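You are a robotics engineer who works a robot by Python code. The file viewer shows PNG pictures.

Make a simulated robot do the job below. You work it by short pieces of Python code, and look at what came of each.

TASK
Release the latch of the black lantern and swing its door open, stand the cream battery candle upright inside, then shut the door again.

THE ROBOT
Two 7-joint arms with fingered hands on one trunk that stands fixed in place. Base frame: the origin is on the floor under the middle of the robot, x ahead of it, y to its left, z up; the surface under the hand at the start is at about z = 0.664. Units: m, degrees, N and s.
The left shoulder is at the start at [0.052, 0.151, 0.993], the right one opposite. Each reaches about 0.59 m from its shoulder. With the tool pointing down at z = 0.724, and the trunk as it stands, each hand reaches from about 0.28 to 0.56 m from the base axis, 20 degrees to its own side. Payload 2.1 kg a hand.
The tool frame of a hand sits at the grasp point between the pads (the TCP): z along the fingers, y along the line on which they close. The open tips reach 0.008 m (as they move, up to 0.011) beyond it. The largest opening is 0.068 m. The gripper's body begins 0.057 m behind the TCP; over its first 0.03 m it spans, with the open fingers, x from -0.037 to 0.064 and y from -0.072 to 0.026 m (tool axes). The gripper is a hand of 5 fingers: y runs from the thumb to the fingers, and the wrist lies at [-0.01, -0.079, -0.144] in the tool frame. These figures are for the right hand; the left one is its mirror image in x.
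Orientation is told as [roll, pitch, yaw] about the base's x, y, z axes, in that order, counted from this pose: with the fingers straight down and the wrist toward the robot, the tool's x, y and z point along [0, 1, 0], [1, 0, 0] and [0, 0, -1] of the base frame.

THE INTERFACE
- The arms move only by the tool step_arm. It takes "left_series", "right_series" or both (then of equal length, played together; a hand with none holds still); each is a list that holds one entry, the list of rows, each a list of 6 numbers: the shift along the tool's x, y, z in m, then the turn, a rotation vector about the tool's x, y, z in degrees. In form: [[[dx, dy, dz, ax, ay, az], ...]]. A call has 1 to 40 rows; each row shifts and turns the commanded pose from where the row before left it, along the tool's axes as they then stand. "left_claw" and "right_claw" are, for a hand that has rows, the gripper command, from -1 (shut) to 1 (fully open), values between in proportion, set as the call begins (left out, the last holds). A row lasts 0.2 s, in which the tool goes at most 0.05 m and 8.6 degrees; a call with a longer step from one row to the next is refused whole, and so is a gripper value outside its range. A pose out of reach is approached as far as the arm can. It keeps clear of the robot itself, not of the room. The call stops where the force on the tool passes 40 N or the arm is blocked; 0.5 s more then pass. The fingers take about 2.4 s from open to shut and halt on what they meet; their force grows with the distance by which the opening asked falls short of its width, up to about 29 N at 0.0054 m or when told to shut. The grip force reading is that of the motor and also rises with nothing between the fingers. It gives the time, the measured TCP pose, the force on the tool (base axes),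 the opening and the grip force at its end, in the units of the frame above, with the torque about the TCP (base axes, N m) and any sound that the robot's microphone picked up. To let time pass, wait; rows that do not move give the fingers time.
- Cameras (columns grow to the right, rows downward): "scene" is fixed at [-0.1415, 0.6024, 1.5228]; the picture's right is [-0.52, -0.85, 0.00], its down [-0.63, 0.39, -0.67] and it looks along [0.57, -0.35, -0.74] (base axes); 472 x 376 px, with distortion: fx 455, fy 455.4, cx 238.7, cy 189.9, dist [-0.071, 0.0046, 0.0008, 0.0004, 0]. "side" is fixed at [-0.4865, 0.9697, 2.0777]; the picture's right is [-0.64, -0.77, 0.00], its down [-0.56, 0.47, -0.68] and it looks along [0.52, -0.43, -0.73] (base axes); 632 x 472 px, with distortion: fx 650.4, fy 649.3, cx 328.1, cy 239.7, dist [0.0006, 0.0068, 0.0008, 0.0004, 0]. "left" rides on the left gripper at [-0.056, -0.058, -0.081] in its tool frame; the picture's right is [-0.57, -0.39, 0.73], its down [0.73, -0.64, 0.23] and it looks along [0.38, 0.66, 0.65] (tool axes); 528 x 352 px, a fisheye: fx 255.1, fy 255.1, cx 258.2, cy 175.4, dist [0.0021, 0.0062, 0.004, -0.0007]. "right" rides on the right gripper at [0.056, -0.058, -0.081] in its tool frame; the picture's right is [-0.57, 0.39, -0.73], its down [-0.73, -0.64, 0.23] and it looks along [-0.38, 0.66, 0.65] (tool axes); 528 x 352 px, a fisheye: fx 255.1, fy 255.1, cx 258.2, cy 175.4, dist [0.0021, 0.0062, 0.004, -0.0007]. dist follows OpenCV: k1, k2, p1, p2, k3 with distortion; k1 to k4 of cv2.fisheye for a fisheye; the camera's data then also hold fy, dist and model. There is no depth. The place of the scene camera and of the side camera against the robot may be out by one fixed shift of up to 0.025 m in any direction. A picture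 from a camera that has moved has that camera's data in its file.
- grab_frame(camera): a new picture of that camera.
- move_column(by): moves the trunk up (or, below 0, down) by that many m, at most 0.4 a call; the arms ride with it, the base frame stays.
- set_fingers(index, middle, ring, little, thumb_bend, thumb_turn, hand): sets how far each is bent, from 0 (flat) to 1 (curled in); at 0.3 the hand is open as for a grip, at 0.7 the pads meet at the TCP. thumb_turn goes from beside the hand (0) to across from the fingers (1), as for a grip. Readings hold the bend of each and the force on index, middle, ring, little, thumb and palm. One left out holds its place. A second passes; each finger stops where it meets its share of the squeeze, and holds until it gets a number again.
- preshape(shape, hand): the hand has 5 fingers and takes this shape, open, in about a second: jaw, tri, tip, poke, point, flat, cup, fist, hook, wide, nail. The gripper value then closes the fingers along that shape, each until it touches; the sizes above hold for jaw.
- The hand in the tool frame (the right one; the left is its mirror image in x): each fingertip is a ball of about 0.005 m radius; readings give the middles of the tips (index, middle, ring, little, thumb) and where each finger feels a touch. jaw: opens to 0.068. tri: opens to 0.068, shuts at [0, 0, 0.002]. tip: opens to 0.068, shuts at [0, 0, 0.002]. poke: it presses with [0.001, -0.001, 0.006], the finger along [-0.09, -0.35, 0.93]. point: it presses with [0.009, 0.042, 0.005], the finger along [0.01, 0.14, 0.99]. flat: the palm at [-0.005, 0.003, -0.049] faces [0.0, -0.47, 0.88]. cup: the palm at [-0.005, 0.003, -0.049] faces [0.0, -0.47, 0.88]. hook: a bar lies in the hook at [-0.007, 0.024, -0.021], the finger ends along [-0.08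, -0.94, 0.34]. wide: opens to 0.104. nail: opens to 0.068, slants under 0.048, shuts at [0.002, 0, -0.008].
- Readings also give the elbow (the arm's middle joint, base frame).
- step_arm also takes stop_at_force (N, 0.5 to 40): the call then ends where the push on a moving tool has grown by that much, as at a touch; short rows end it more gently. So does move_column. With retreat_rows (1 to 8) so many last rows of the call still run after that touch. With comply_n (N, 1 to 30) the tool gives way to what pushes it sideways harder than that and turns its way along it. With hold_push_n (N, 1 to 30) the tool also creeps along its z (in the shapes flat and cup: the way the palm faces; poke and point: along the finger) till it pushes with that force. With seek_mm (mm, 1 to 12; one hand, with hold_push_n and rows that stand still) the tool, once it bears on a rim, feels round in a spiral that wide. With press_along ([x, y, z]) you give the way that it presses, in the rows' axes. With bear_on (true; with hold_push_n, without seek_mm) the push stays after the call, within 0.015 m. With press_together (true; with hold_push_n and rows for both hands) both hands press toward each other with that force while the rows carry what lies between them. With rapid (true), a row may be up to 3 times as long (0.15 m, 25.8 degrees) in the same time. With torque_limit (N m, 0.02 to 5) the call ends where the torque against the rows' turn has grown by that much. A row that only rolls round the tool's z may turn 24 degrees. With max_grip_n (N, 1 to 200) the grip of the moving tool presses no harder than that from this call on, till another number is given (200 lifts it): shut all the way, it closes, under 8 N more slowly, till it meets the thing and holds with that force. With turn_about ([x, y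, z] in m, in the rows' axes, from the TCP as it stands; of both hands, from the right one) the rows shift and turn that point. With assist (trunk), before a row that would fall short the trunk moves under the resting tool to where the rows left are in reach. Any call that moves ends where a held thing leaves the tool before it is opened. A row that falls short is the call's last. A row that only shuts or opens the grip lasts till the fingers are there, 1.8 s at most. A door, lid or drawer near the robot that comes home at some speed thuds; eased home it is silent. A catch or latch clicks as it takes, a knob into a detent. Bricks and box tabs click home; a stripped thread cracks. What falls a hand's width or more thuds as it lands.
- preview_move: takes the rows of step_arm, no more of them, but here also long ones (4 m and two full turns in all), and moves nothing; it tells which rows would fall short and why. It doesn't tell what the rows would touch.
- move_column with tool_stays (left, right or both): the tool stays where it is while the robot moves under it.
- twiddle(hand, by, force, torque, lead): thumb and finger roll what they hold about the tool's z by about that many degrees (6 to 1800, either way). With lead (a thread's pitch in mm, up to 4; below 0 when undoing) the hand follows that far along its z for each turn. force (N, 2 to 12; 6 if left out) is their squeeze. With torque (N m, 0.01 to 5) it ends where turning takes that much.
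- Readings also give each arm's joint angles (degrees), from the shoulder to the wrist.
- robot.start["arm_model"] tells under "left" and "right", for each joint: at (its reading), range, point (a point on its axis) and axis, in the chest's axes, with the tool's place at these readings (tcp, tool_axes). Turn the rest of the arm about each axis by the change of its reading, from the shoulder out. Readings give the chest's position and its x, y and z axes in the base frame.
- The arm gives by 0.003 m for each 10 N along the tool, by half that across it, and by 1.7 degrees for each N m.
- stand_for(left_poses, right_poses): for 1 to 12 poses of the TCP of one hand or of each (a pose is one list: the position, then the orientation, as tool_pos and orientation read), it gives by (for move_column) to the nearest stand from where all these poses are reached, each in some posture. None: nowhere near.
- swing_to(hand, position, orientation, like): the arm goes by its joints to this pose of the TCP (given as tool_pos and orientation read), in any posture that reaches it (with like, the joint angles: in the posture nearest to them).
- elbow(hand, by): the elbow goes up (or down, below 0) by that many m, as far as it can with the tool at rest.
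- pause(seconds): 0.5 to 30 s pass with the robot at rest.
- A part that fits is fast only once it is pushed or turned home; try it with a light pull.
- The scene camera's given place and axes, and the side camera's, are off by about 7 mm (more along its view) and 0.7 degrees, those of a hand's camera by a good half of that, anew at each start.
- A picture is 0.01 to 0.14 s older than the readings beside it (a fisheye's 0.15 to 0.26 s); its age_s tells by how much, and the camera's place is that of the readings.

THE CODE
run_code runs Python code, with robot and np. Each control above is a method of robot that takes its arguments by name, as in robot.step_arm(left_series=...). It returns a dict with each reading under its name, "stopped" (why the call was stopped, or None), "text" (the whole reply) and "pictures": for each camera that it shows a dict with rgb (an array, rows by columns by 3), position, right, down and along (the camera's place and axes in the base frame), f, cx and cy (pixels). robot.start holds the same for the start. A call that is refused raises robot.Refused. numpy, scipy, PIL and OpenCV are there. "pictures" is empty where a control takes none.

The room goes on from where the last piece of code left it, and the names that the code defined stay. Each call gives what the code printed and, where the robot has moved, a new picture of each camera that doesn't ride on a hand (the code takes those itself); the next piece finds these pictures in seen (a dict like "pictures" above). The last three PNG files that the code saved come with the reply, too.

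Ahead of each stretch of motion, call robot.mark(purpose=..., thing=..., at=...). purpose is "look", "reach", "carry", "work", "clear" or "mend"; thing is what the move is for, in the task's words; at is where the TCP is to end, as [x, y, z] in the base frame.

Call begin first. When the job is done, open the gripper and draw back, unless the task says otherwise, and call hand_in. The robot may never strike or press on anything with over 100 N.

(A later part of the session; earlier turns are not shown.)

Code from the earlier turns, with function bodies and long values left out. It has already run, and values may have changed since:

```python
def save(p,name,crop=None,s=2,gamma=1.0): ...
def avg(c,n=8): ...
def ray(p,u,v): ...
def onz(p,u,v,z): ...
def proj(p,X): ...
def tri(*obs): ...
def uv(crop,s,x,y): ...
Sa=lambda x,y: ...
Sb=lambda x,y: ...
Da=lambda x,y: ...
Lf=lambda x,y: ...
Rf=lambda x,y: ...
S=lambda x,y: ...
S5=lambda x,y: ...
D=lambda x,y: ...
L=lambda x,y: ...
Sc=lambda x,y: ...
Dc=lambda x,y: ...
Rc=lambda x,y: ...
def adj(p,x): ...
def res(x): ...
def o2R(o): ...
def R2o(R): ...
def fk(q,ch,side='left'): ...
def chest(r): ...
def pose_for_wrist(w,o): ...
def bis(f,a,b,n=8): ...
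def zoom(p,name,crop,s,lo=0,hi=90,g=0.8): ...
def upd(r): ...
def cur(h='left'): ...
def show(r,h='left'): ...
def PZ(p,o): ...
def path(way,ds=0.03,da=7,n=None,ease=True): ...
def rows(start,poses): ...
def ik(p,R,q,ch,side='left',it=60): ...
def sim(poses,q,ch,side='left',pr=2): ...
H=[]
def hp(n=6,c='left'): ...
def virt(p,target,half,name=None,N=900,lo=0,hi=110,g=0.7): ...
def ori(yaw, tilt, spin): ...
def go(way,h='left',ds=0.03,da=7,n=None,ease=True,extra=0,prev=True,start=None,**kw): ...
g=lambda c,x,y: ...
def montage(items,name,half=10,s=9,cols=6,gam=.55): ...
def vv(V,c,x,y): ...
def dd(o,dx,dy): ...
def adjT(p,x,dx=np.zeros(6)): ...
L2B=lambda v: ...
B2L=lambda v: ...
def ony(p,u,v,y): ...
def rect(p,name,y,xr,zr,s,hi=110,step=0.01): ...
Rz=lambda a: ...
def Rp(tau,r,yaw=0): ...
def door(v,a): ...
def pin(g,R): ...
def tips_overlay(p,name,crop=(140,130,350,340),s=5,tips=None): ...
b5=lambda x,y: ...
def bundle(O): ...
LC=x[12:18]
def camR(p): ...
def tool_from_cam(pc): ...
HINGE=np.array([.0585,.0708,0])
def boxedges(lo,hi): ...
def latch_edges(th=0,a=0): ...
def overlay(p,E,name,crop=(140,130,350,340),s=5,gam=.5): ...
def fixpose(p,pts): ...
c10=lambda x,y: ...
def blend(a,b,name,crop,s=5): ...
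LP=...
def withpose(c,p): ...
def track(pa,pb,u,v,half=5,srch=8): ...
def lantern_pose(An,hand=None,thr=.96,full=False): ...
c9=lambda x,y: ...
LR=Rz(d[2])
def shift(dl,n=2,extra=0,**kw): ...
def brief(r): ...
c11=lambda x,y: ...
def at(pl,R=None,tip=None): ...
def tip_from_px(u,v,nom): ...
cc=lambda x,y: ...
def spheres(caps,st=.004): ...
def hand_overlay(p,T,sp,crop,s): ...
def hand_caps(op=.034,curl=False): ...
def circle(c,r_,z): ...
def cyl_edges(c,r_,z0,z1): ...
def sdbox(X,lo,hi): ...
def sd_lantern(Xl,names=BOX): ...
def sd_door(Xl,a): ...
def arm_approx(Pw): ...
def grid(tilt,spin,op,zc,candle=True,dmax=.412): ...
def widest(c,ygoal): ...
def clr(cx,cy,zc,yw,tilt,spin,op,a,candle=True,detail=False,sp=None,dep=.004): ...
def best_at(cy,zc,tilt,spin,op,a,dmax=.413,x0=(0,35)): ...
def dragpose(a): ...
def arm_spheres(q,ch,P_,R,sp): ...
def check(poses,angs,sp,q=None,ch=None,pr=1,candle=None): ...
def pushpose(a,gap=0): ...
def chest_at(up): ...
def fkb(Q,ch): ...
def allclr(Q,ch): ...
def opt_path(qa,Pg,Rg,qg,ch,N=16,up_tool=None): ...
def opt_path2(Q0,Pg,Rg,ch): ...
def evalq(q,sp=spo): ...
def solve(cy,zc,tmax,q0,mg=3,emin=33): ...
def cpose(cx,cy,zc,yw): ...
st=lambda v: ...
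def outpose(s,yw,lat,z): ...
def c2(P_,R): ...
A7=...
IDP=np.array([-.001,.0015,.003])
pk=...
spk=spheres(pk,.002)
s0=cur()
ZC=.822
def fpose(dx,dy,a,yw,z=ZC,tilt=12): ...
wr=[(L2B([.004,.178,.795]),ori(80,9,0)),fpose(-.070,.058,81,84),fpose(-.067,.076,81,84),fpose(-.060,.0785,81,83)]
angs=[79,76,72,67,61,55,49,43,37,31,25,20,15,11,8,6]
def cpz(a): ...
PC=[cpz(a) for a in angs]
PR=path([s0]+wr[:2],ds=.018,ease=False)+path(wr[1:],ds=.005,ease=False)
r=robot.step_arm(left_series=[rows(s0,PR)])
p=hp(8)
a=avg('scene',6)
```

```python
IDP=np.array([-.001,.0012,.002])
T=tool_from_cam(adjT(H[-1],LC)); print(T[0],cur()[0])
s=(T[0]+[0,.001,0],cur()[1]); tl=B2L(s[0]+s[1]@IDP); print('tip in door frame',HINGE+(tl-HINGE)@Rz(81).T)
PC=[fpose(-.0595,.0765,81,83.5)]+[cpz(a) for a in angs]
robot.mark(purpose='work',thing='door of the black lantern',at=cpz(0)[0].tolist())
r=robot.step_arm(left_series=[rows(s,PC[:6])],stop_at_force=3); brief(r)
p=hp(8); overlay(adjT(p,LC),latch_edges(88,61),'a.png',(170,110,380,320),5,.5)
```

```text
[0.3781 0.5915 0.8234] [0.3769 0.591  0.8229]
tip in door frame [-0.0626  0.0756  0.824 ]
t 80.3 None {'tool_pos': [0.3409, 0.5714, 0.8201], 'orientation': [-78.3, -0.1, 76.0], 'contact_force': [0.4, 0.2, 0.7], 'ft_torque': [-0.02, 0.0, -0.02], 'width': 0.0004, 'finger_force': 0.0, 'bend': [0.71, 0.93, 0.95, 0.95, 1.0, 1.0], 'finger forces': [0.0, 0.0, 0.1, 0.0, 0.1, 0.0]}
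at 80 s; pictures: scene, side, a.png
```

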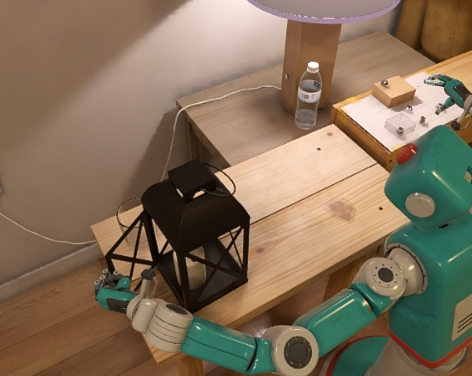

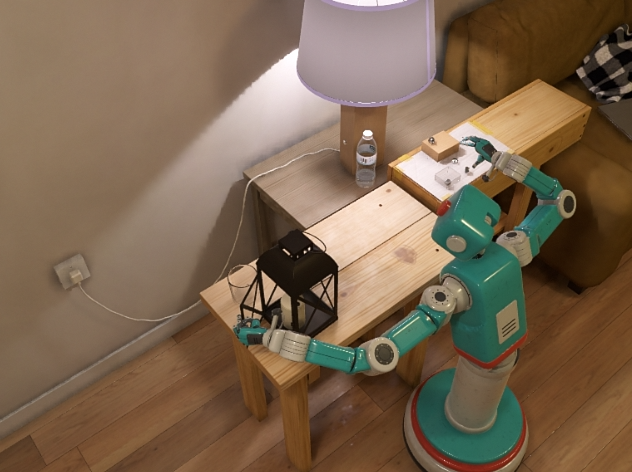

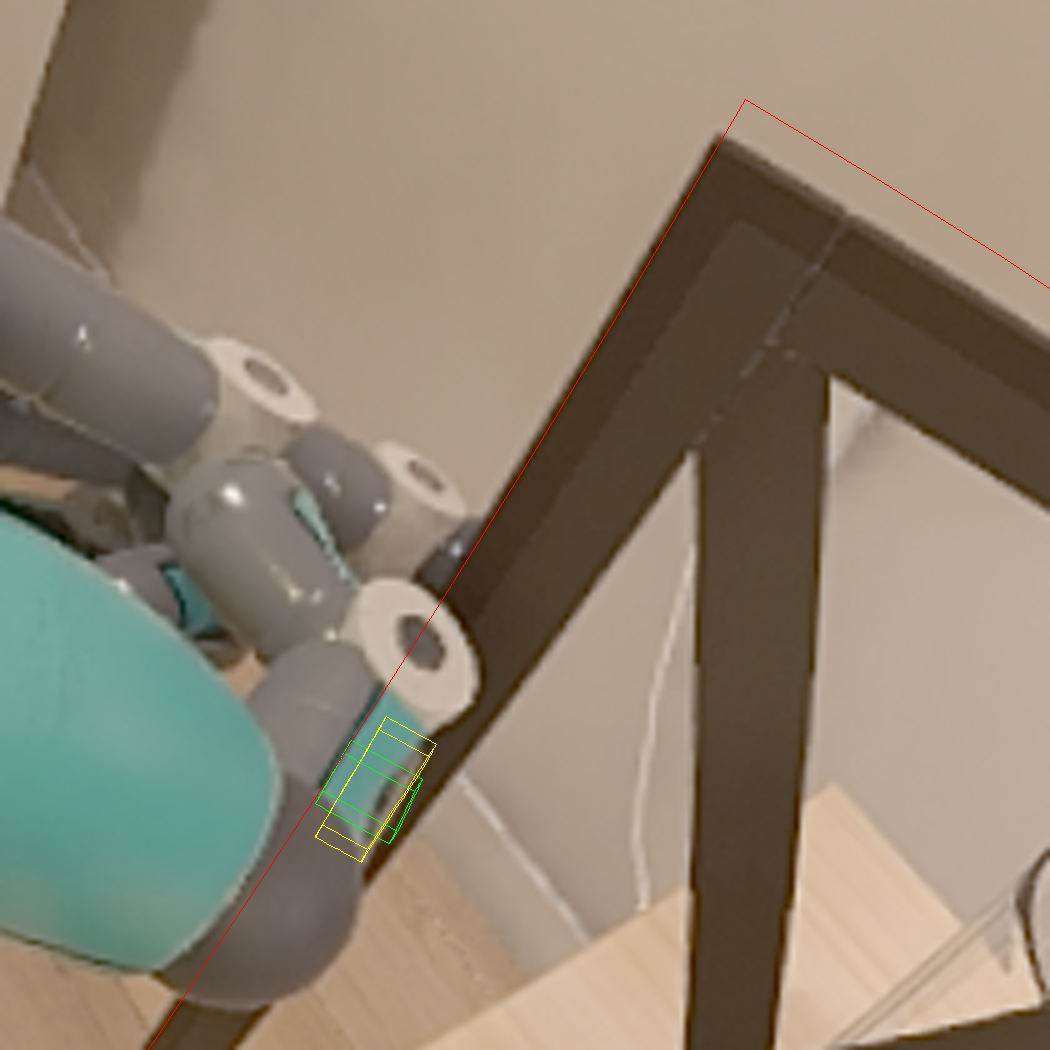

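```python
s=((PC[5][0]+cur()[0])/2,cur()[1])
r=robot.step_arm(left_series=[rows(s,PC[6:])]); brief(r); print(PC[-1][0])
p=hp(10); overlay(adjT(p,LC),latch_edges(88,6),'a.png',(150,100,400,352),4,.45); save(p,'l.png',None,2,.45)
a=avg('side',6); save(a,'c.png',(230,260,350,380),8,.55)
```

```text
t 82.9 None {'tool_pos': [0.2865, 0.4839, 0.8209], 'orientation': [-78.2, 0.0, 41.6], 'contact_force': [0.4, 0.0, 0.0], 'ft_torque': [0.0, 0.03, -0.03], 'width': 0.0004, 'finger_force': 0.0, 'bend': [0.71, 0.93, 0.95, 0.95, 1.0, 1.0], 'finger forces': [0.0, 0.0, 0.0, 0.1, 0.0, 0.0]}
[0.2871 0.485  0.8214]
at 83 s; pictures: scene, side, a.png, l.png, c.png
```

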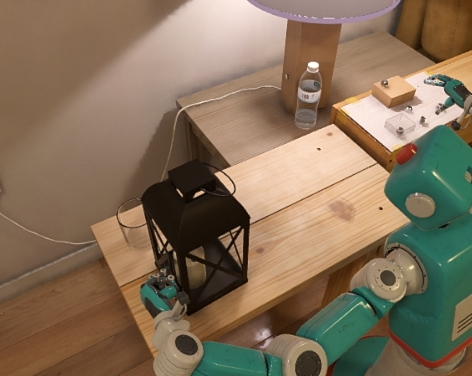

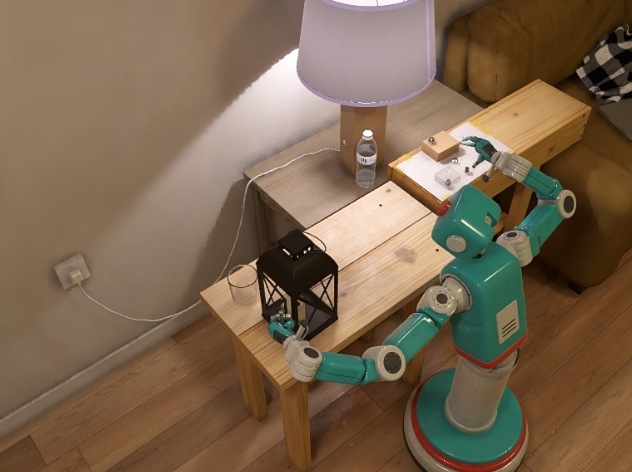

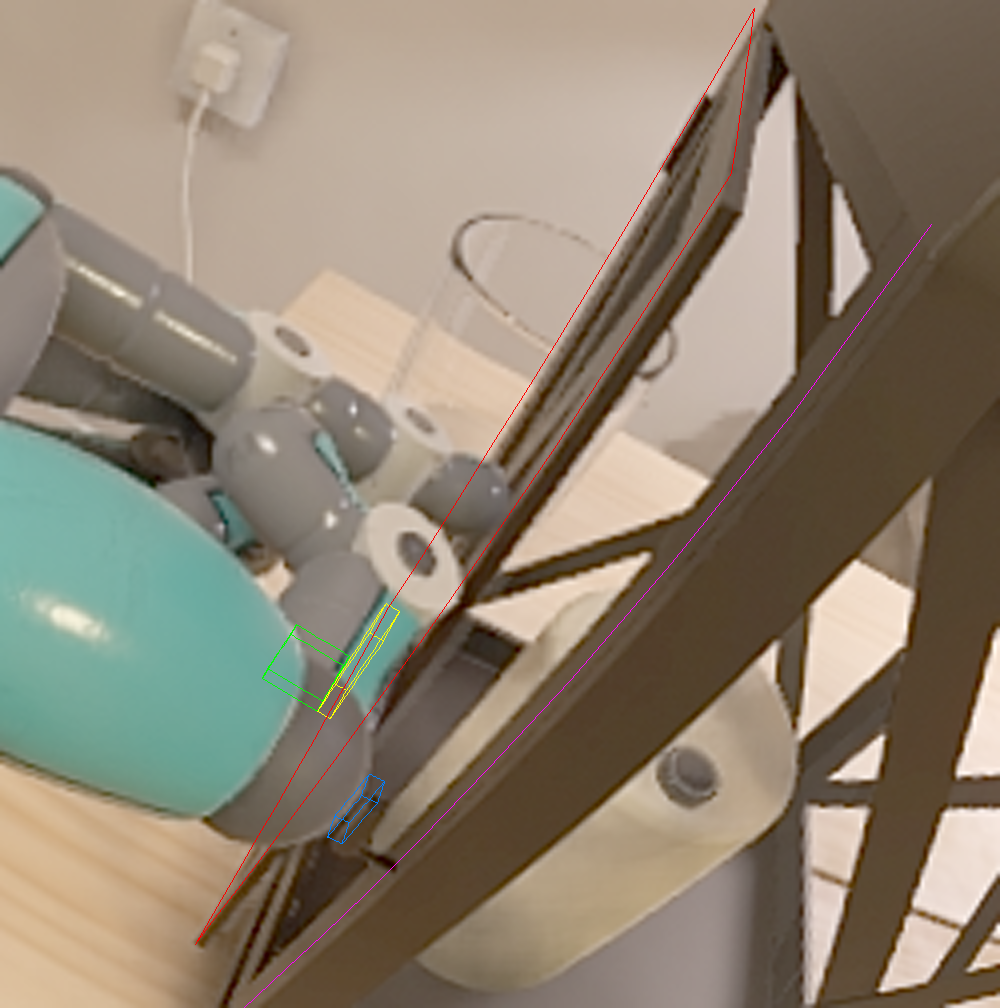

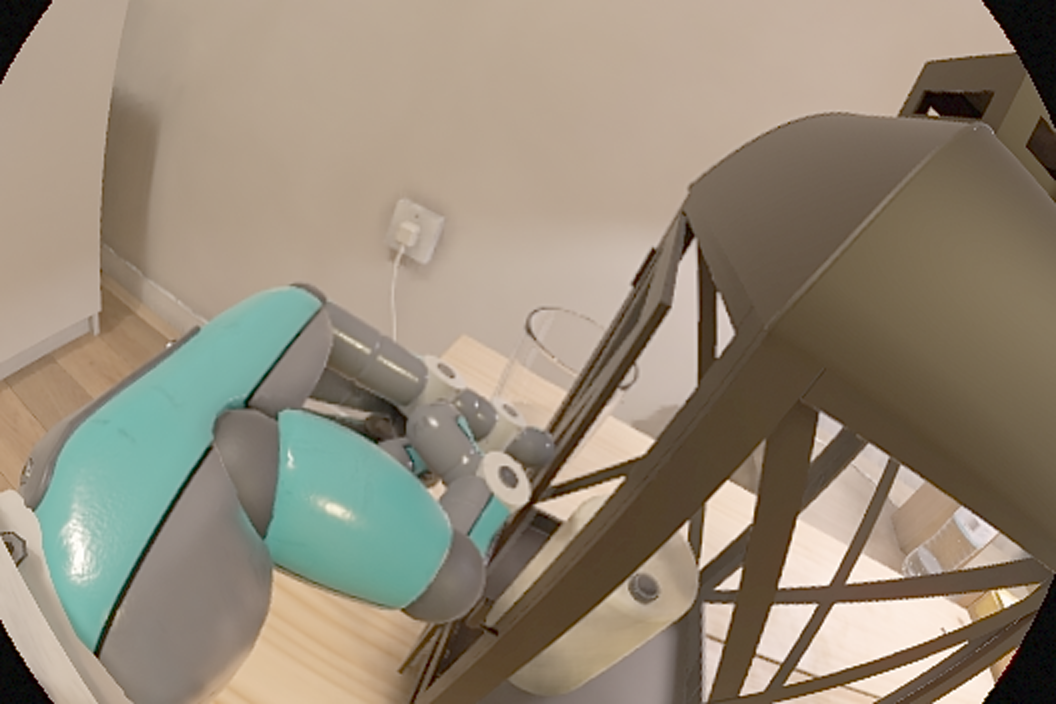

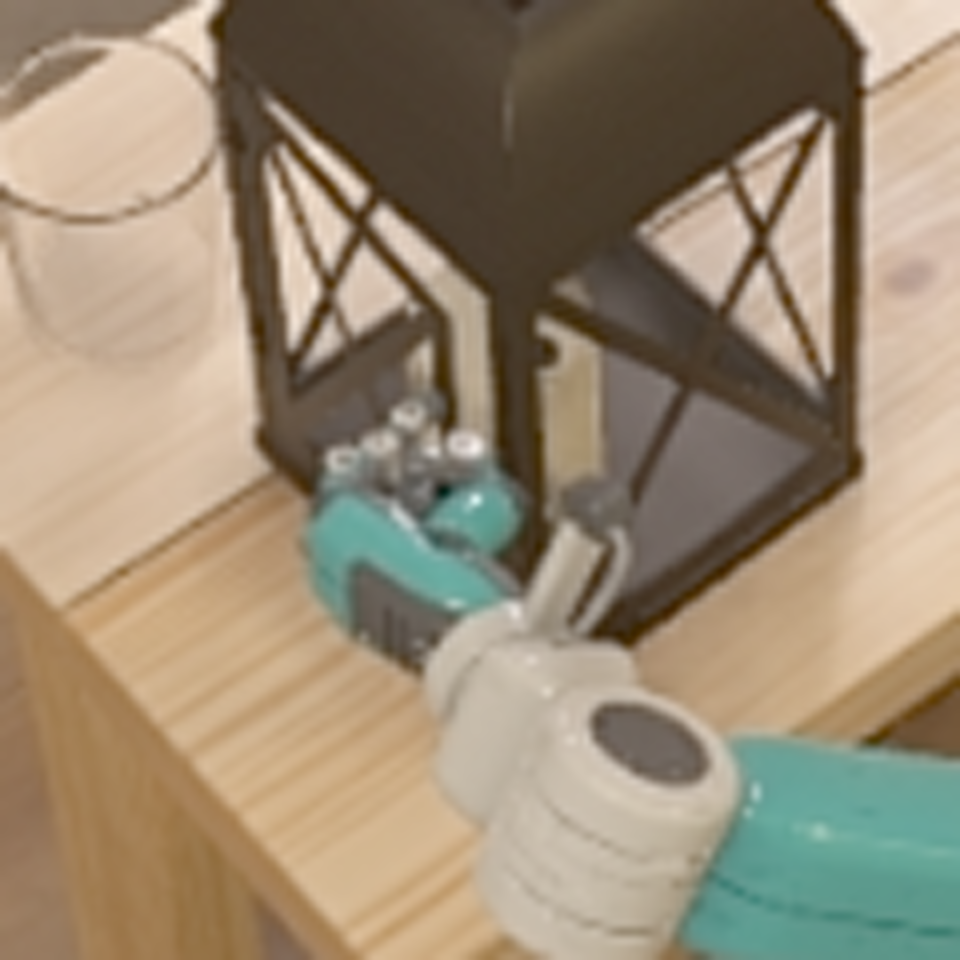

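```python
ps=[cpz(a) for a in (4.5,3.2,2.2,1.5,1.0,.6,.3,0,-.25,-.5)]
r=robot.step_arm(left_series=[rows(cpz(6),ps)+[[0]*6]*2],stop_at_force=1.6); brief(r)
p=hp(12); overlay(p,[],'a.png',(230,80,400,330),4,.4)
A8={c:avg(c,8) for c in ['scene','side']}; blend(A7['scene'],A8['scene'],'b.png',(70,150,290,376),4)
print(B2L(cur()[0]+cur()[1]@IDP))
V=virt(adjT(p,LC),L2B([-.058,.069,.862]),.025,'c.png',hi=90)
```

```text
t 85.4 None {'tool_pos': [0.2869, 0.4724, 0.8219], 'orientation': [-78.0, 0.1, 37.2], 'contact_force': [0.3, 0.6, -0.4], 'ft_torque': [0.0, -0.03, -0.01], 'width': 0.0004, 'finger_force': 0.1, 'bend': [0.7, 0.93, 0.95, 0.95, 1.0, 1.0], 'finger forces': [0.7, 0.0, 0.0, 0.0, 0.1, 0.1]}
   left_mean force: [0.08, 0.89, -0.13]
   left_touch: [[-0.0022, -0.0007, 0.0053], -, -, -, -]
   right_mean force: [-0.1, 0.09, -0.28]
[-0.052   0.0732  0.8225]
at 85 s; pictures: scene, side, a.png, b.png, c.png
```

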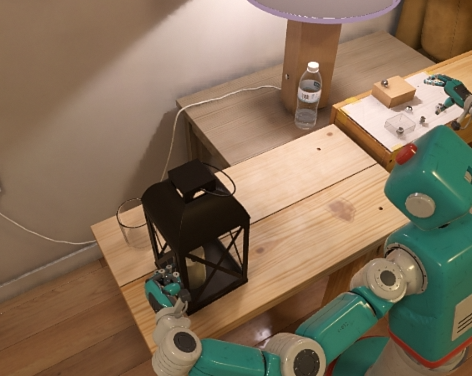

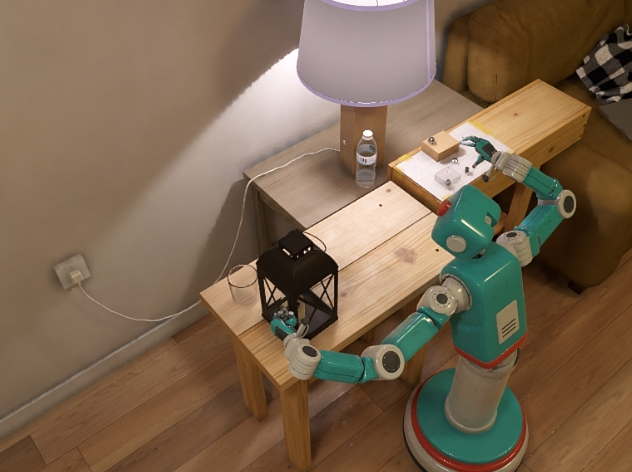

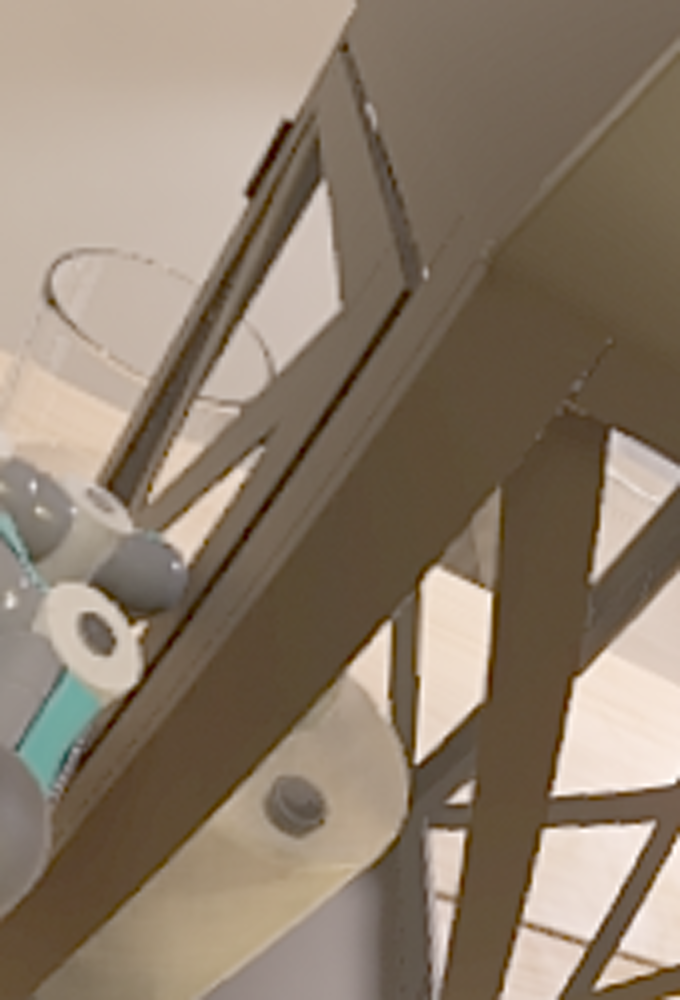

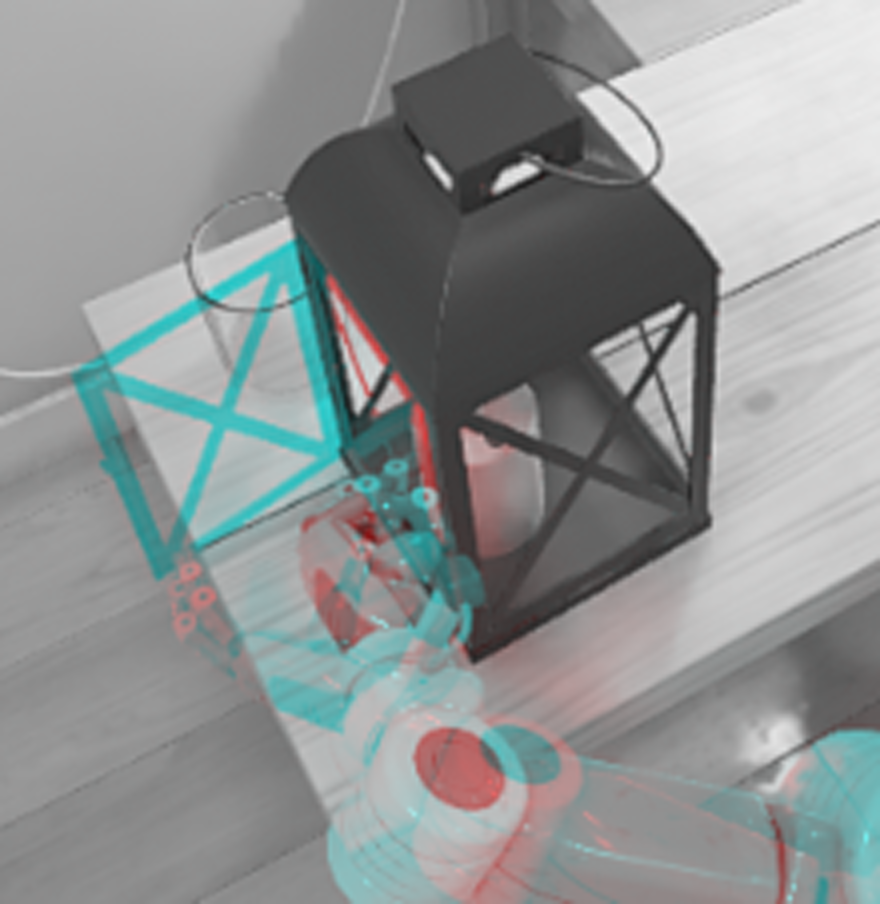

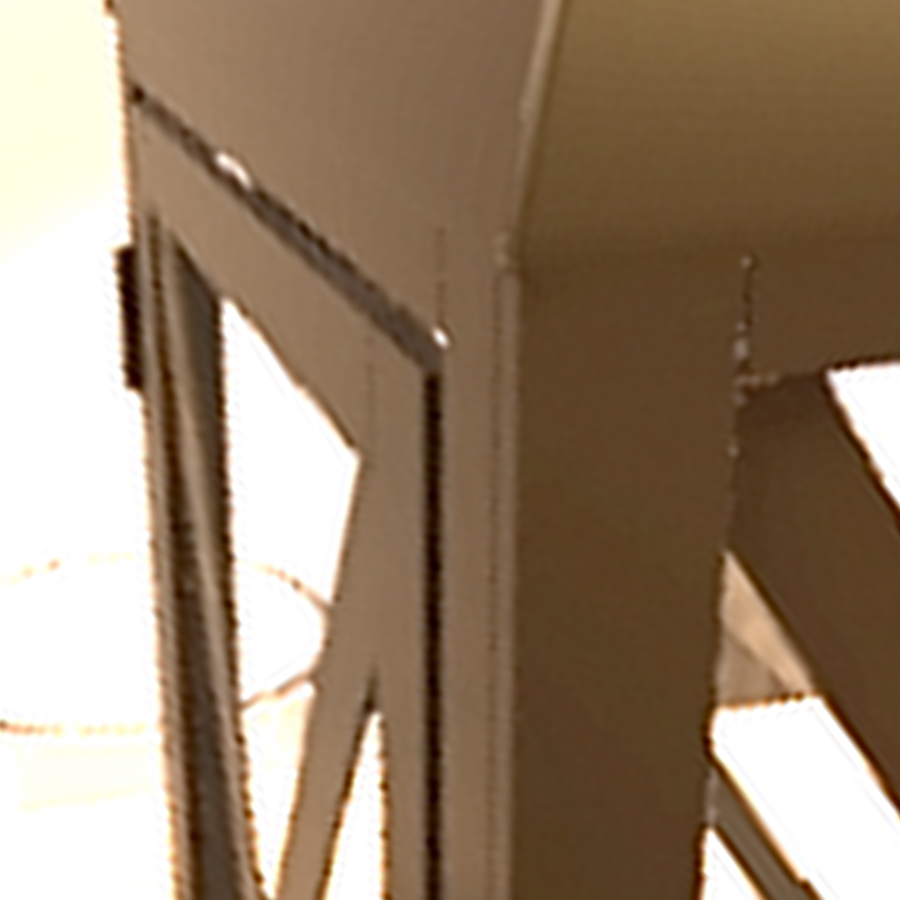

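```python
R=cur()[1]; st=lambda v:[*map(float,R.T@(LR@np.array(v))),0,0,0]
robot.mark(purpose='work',thing='latch of the black lantern',at=(L2B([-.0582,.0812,.777])-R@IDP).tolist())
rw=[st([-.001,.004,-.001]),st([-.002,.004,-.006]),st([-.002,.001,-.010]),st([-.001,-.0005,-.009]),st([0,-.0005,-.005])]
r=robot.step_arm(left_series=[rw]); brief(r); print(B2L(cur()[0]+cur()[1]@IDP))
p=hp(12); overlay(p,[],'a.png',(230,180,320,290),9,.35); overlay(adjT(p,LC),latch_edges(88,0),'b.png',(230,180,320,290),9,.35); save(p,'l.png',None,2,.45)
```

```text
t 86.8 None {'tool_pos': [0.2804, 0.4791, 0.7903], 'orientation': [-78.0, 0.1, 37.2], 'contact_force': [0.3, 0.8, 0.3], 'ft_torque': [0.01, 0.01, 0.04], 'width': 0.0004, 'finger_force': 0.1, 'bend': [0.71, 0.93, 0.95, 0.95, 1.0, 1.0], 'finger forces': [0.1, 0.0, 0.0, 0.1, 0.1, 0.0]}
[-0.0582  0.0801  0.7909]
at 87 s; pictures: scene, side, a.png, b.png, l.png
```

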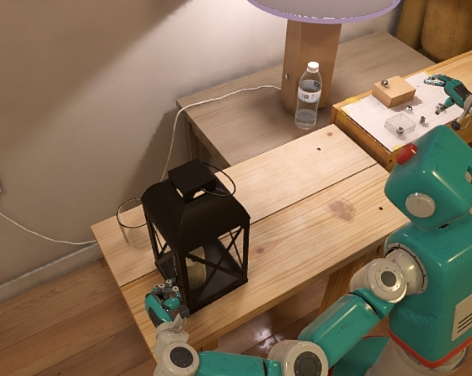

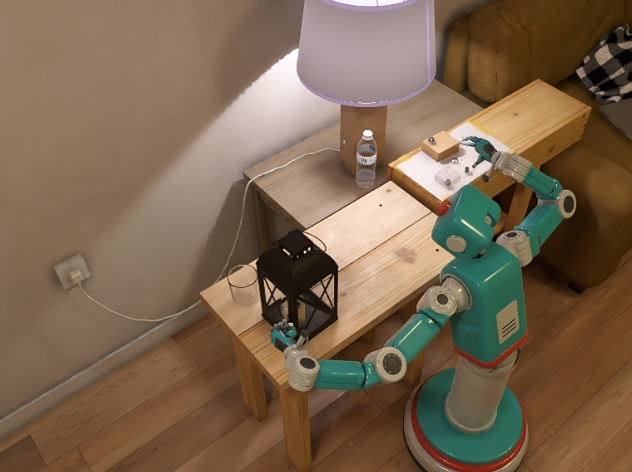

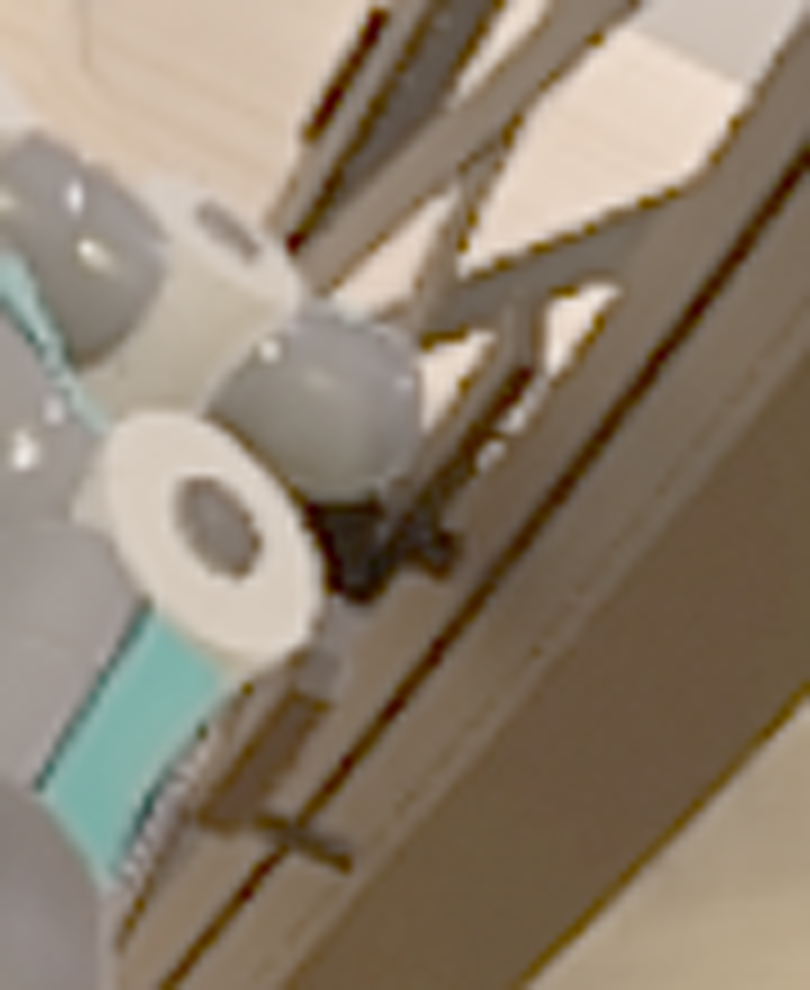

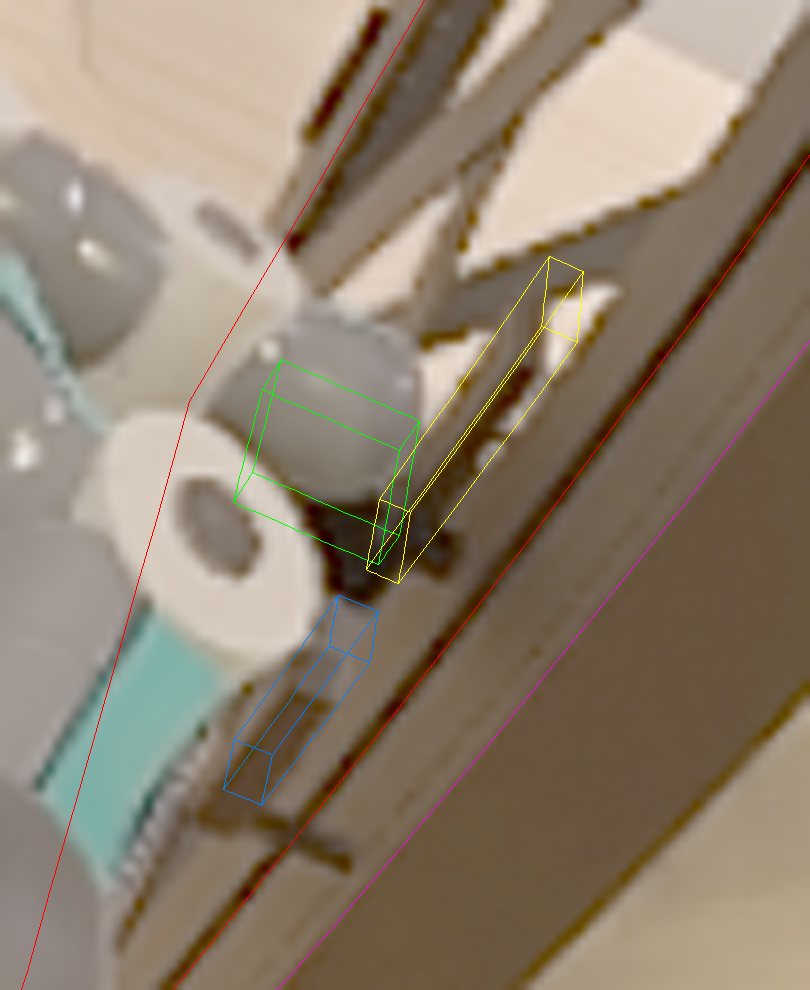

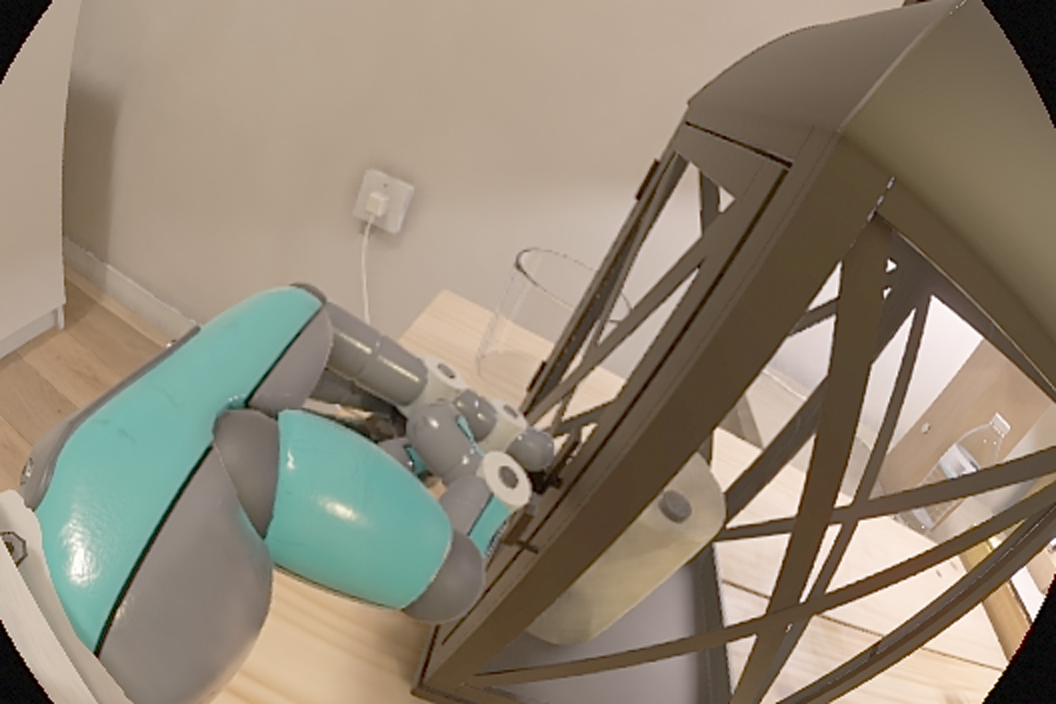

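```python
cc=lambda x,y: uv((230,180),9,x,y)
pc=fixpose(H[-1],[(L2B(LP[n]),U) for n,U in [('keeper top',cc(312,695)),('keeper bot',cc(213,822)),('keeper root',cc(352,870)),('pivot',cc(438,552)),('hingelo',cc(381,10)),('tnl',g('h',838,131)[1:]),('tfl',g('h',686,104)[1:]),('t_bnl',g('h',411,694)[1:])]])
T=tool_from_cam(pc); IDP2=tip_from_px(*cc(333,412),IDP); print(IDP2,B2L(T[0]+T[1]@IDP2))
overlay(pc,latch_edges(88,0),'b.png',(230,180,320,290),9,.35)
```

```text
fix [ 0.0006 -0.0004  0.0026] [ 0.1325 -0.0005 -0.1514] res [ 0.6 -0.7 -0.1  0.7 -0.6 -1.7 -1.   1.3  0.5  1.   0.7 -0.3 -0.1  0.5
  0.1 -0.6]
[-0.0007  0.0006  0.0022] [-0.0595  0.0819  0.7933]
at 87 s; pictures: b.png
```

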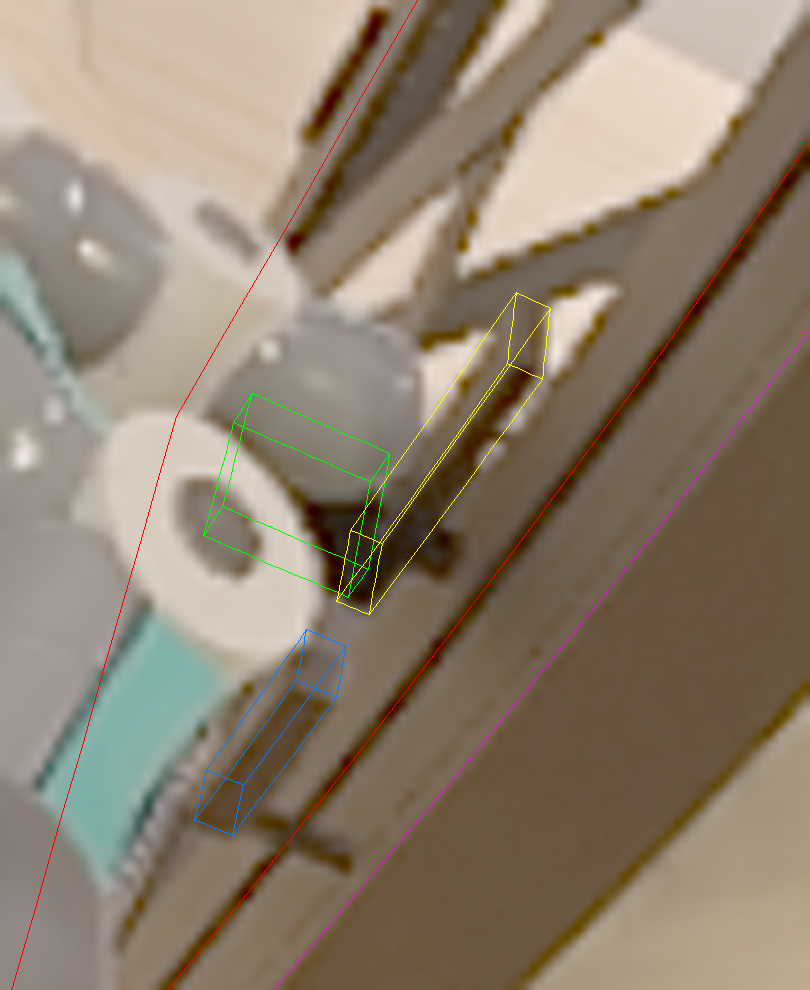

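```python
rw=[st([.0005,-.0002,-.003]),st([.0003,-.0001,-.003]),st([0,-.0001,-.002]),st([0,-.0001,-.0015]),st([0,-.0001,-.0015]),[0]*6,[0]*6]
r=robot.step_arm(left_series=[rw],stop_at_force=2); brief(r); print(B2L(cur()[0]+cur()[1]@IDP))
p=hp(12); overlay(p,[],'a.png',(235,170,325,280),9,.35); save(p,'l.png',None,2,.45)
```

```text
t 88.0 stopped in row 3 (left hand): the force on the tool changed by as much as was asked; the commanded pose now lies on the row's line, as far along as the tool got {'tool_pos': [0.2795, 0.4786, 0.7868], 'orientation': [-78.0, 0.1, 37.2], 'contact_force': [0.1, -0.6, -0.8], 'ft_torque': [-0.01, 0.0, -0.05], 'width': 0.0004, 'finger_force': 0.0, 'bend': [0.71, 0.93, 0.95, 0.95, 1.0, 1.0], 'finger forces': [0.0, 0.1, 0.0, 0.0, 0.0, 0.0]}
[-0.0592  0.0797  0.7874]
at 88 s; pictures: scene, side, a.png, l.png
```

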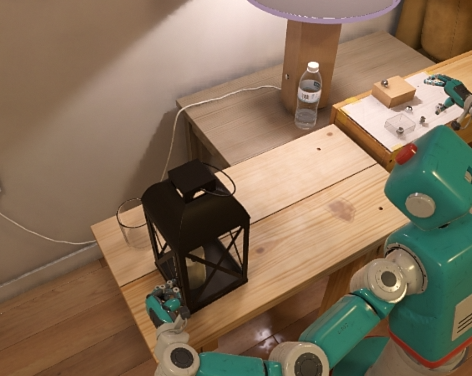

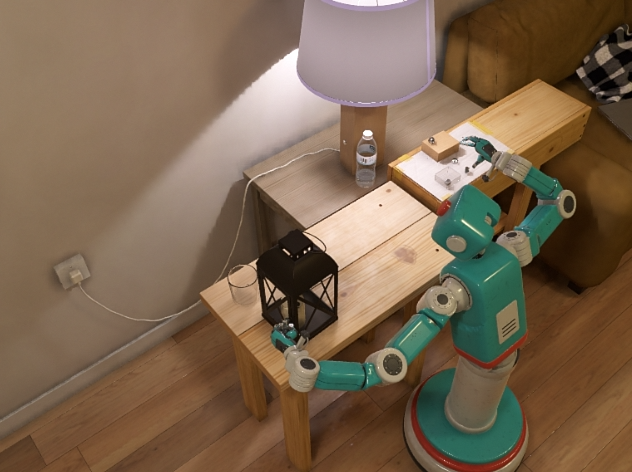

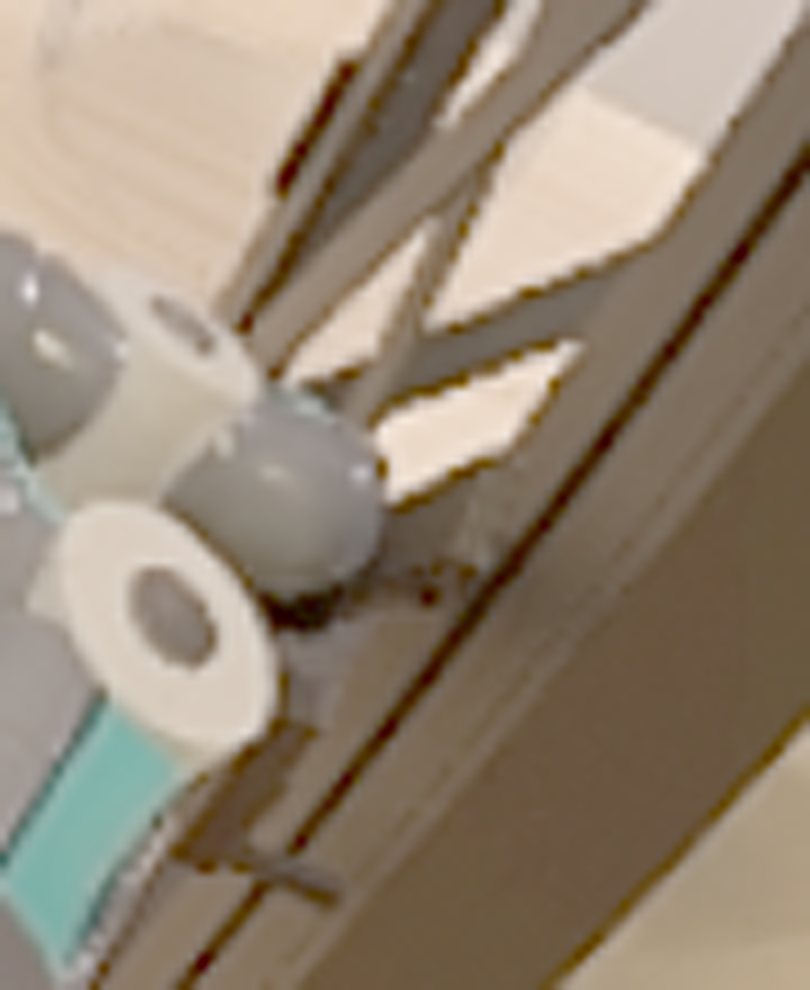

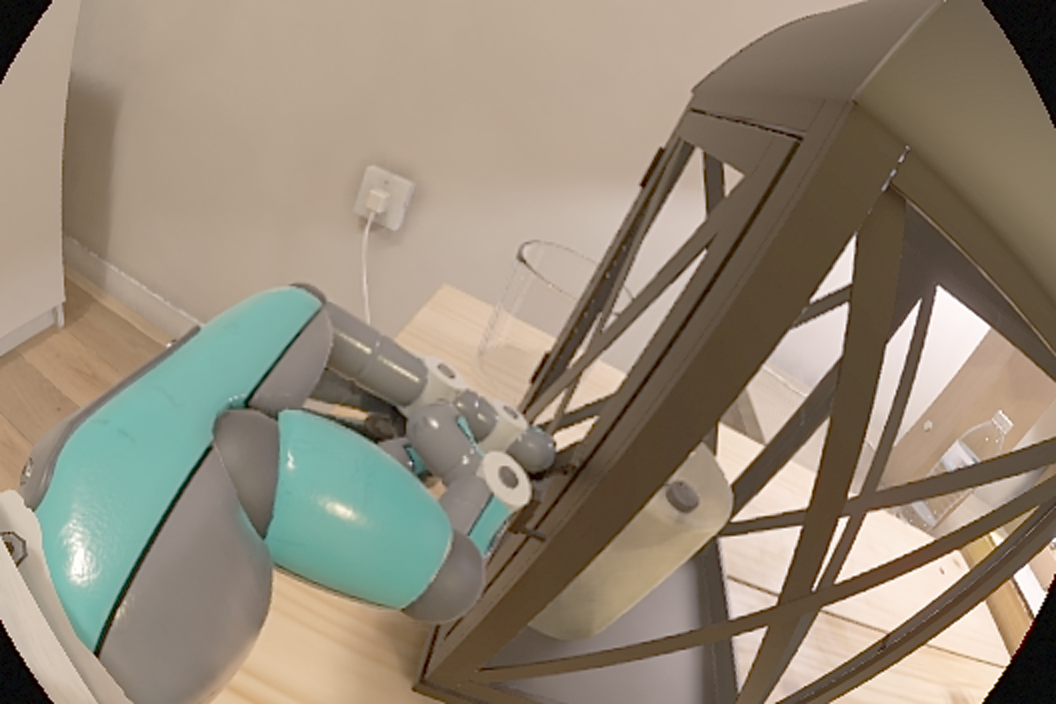

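```python
cc=lambda x,y: uv((235,170),9,x,y)
pc=fixpose(H[-1],[(L2B(LP[n]),U) for n,U in [('keeper top',cc(298,722)),('keeper bot',cc(196,858)),('keeper root',cc(340,903)),('hingelo',cc(350,60)),('tnl',g('h',851,100)[1:]),('tfl',g('h',691,93)[1:]),('t_bnl',g('h',413,689)[1:])]])
T=tool_from_cam(pc); print(B2L(T[0]+T[1]@IDP2))
overlay(pc,latch_edges(50,0),'b.png',(250,205,305,280),13,.3); overlay(pc,[],'a.png',(250,205,305,280),13,.3)
zoom(pc,'c.png',(250,205,305,280),13,0,60,.8);
```

```text
fix [-0.0009  0.0009  0.0015] [ 0.1561  0.0009 -0.0819] res [ 0.4 -0.6 -0.4  0.8 -1.  -1.1  0.7  0.9  0.6  0.1 -0.3  0.1 -0.  -0.1]
[-0.0592  0.0812  0.7882]
at 88 s; pictures: b.png, a.png, c.png
```

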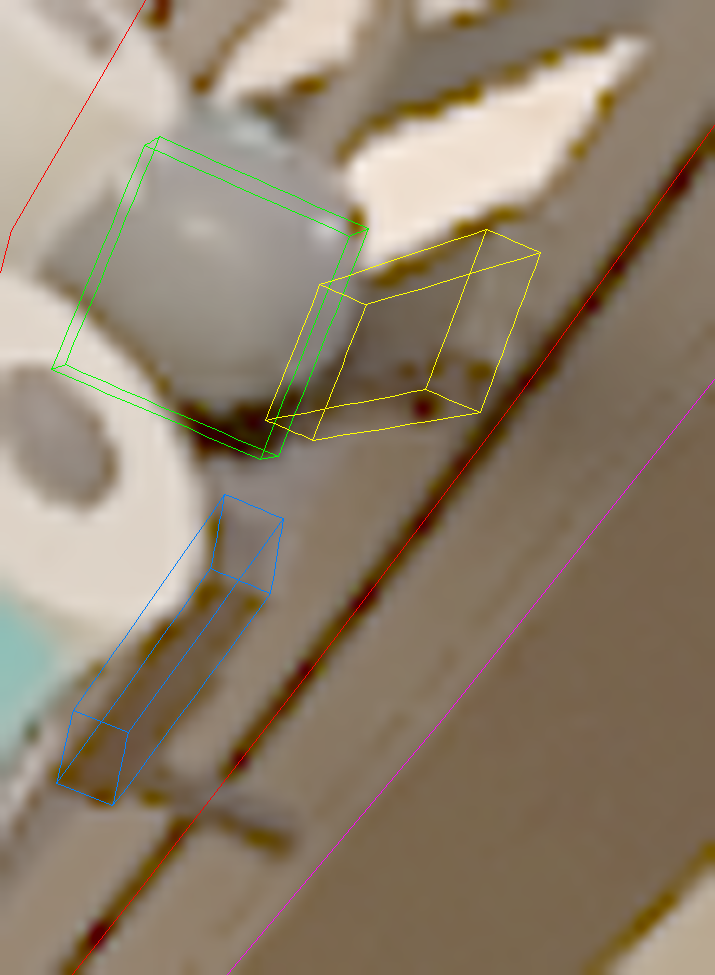

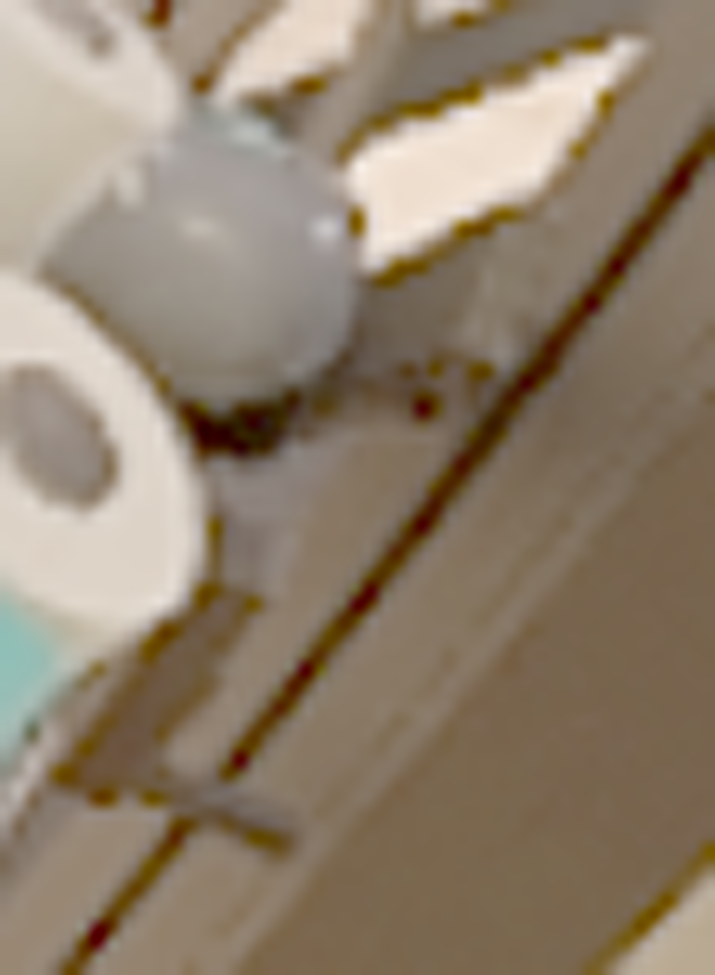

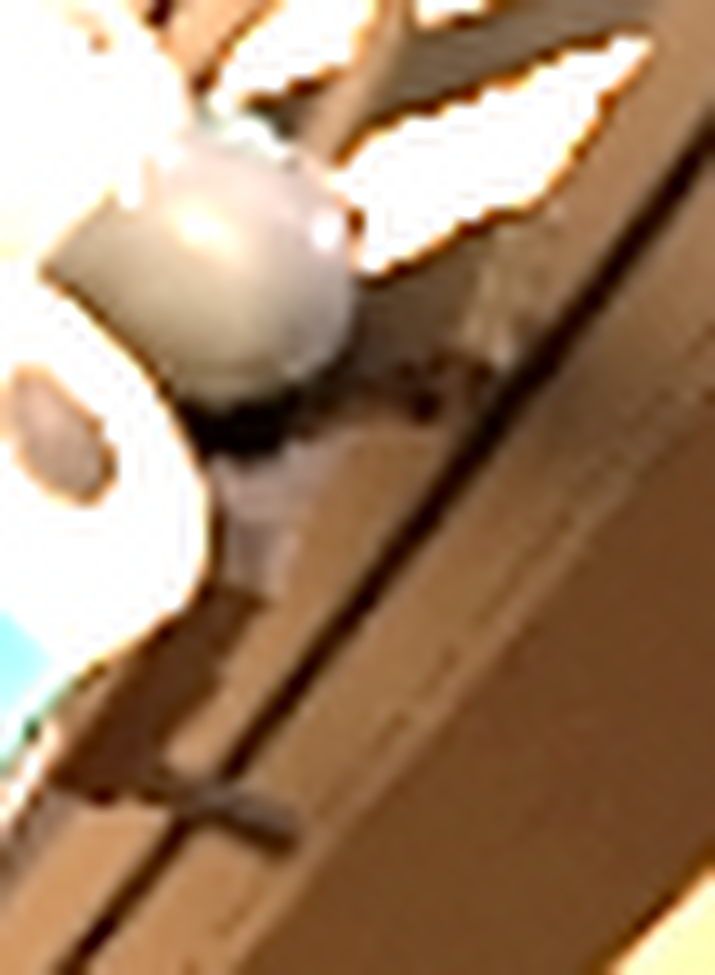

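```python
rw=[st([-.0002,.0003,-.002]),st([-.0002,.0002,-.0015]),st([0,0,-.0015]),st([0,0,-.0015]),st([0,-.0001,-.0015]),st([0,-.0001,-.001]),st([0,-.0001,-.001]),[0]*6,[0]*6]
r=robot.step_arm(left_series=[rw],stop_at_force=3); brief(r); print(B2L(cur()[0]+cur()[1]@IDP))
p=hp(12); zoom(p,'c.png',(250,190,315,270),12,0,70,.7); overlay(adjT(p,LC),latch_edges(0,0),'b.png',(250,190,315,270),12,.3); save(p,'l.png',None,2,.45)
```

```text
t 90.7 stopped in row 9 (left hand): the force on the tool changed by as much as was asked; the commanded pose now lies on the row's line, as far along as the tool got {'tool_pos': [0.2789, 0.4791, 0.7785], 'orientation': [-78.0, 0.1, 37.2], 'contact_force': [-3.2, -0.6, 1.7], 'ft_torque': [0.0, -0.02, 0.01], 'width': 0.0004, 'finger_force': 0.1, 'bend': [0.7, 0.93, 0.95, 0.95, 1.0, 1.0], 'finger forces': [3.0, 0.0, 0.1, 0.1, 0.1, 0.0]}
   left_mean force: [-2.46, 0.3, 0.94]
   left_touch: [[-0.0009, 0.0035, 0.0076], -, -, -, -]
   right_mean force: [-0.14, -0.12, -0.12]
[-0.0597  0.0802  0.7791]
at 91 s; pictures: scene, side, c.png, b.png, l.png
```

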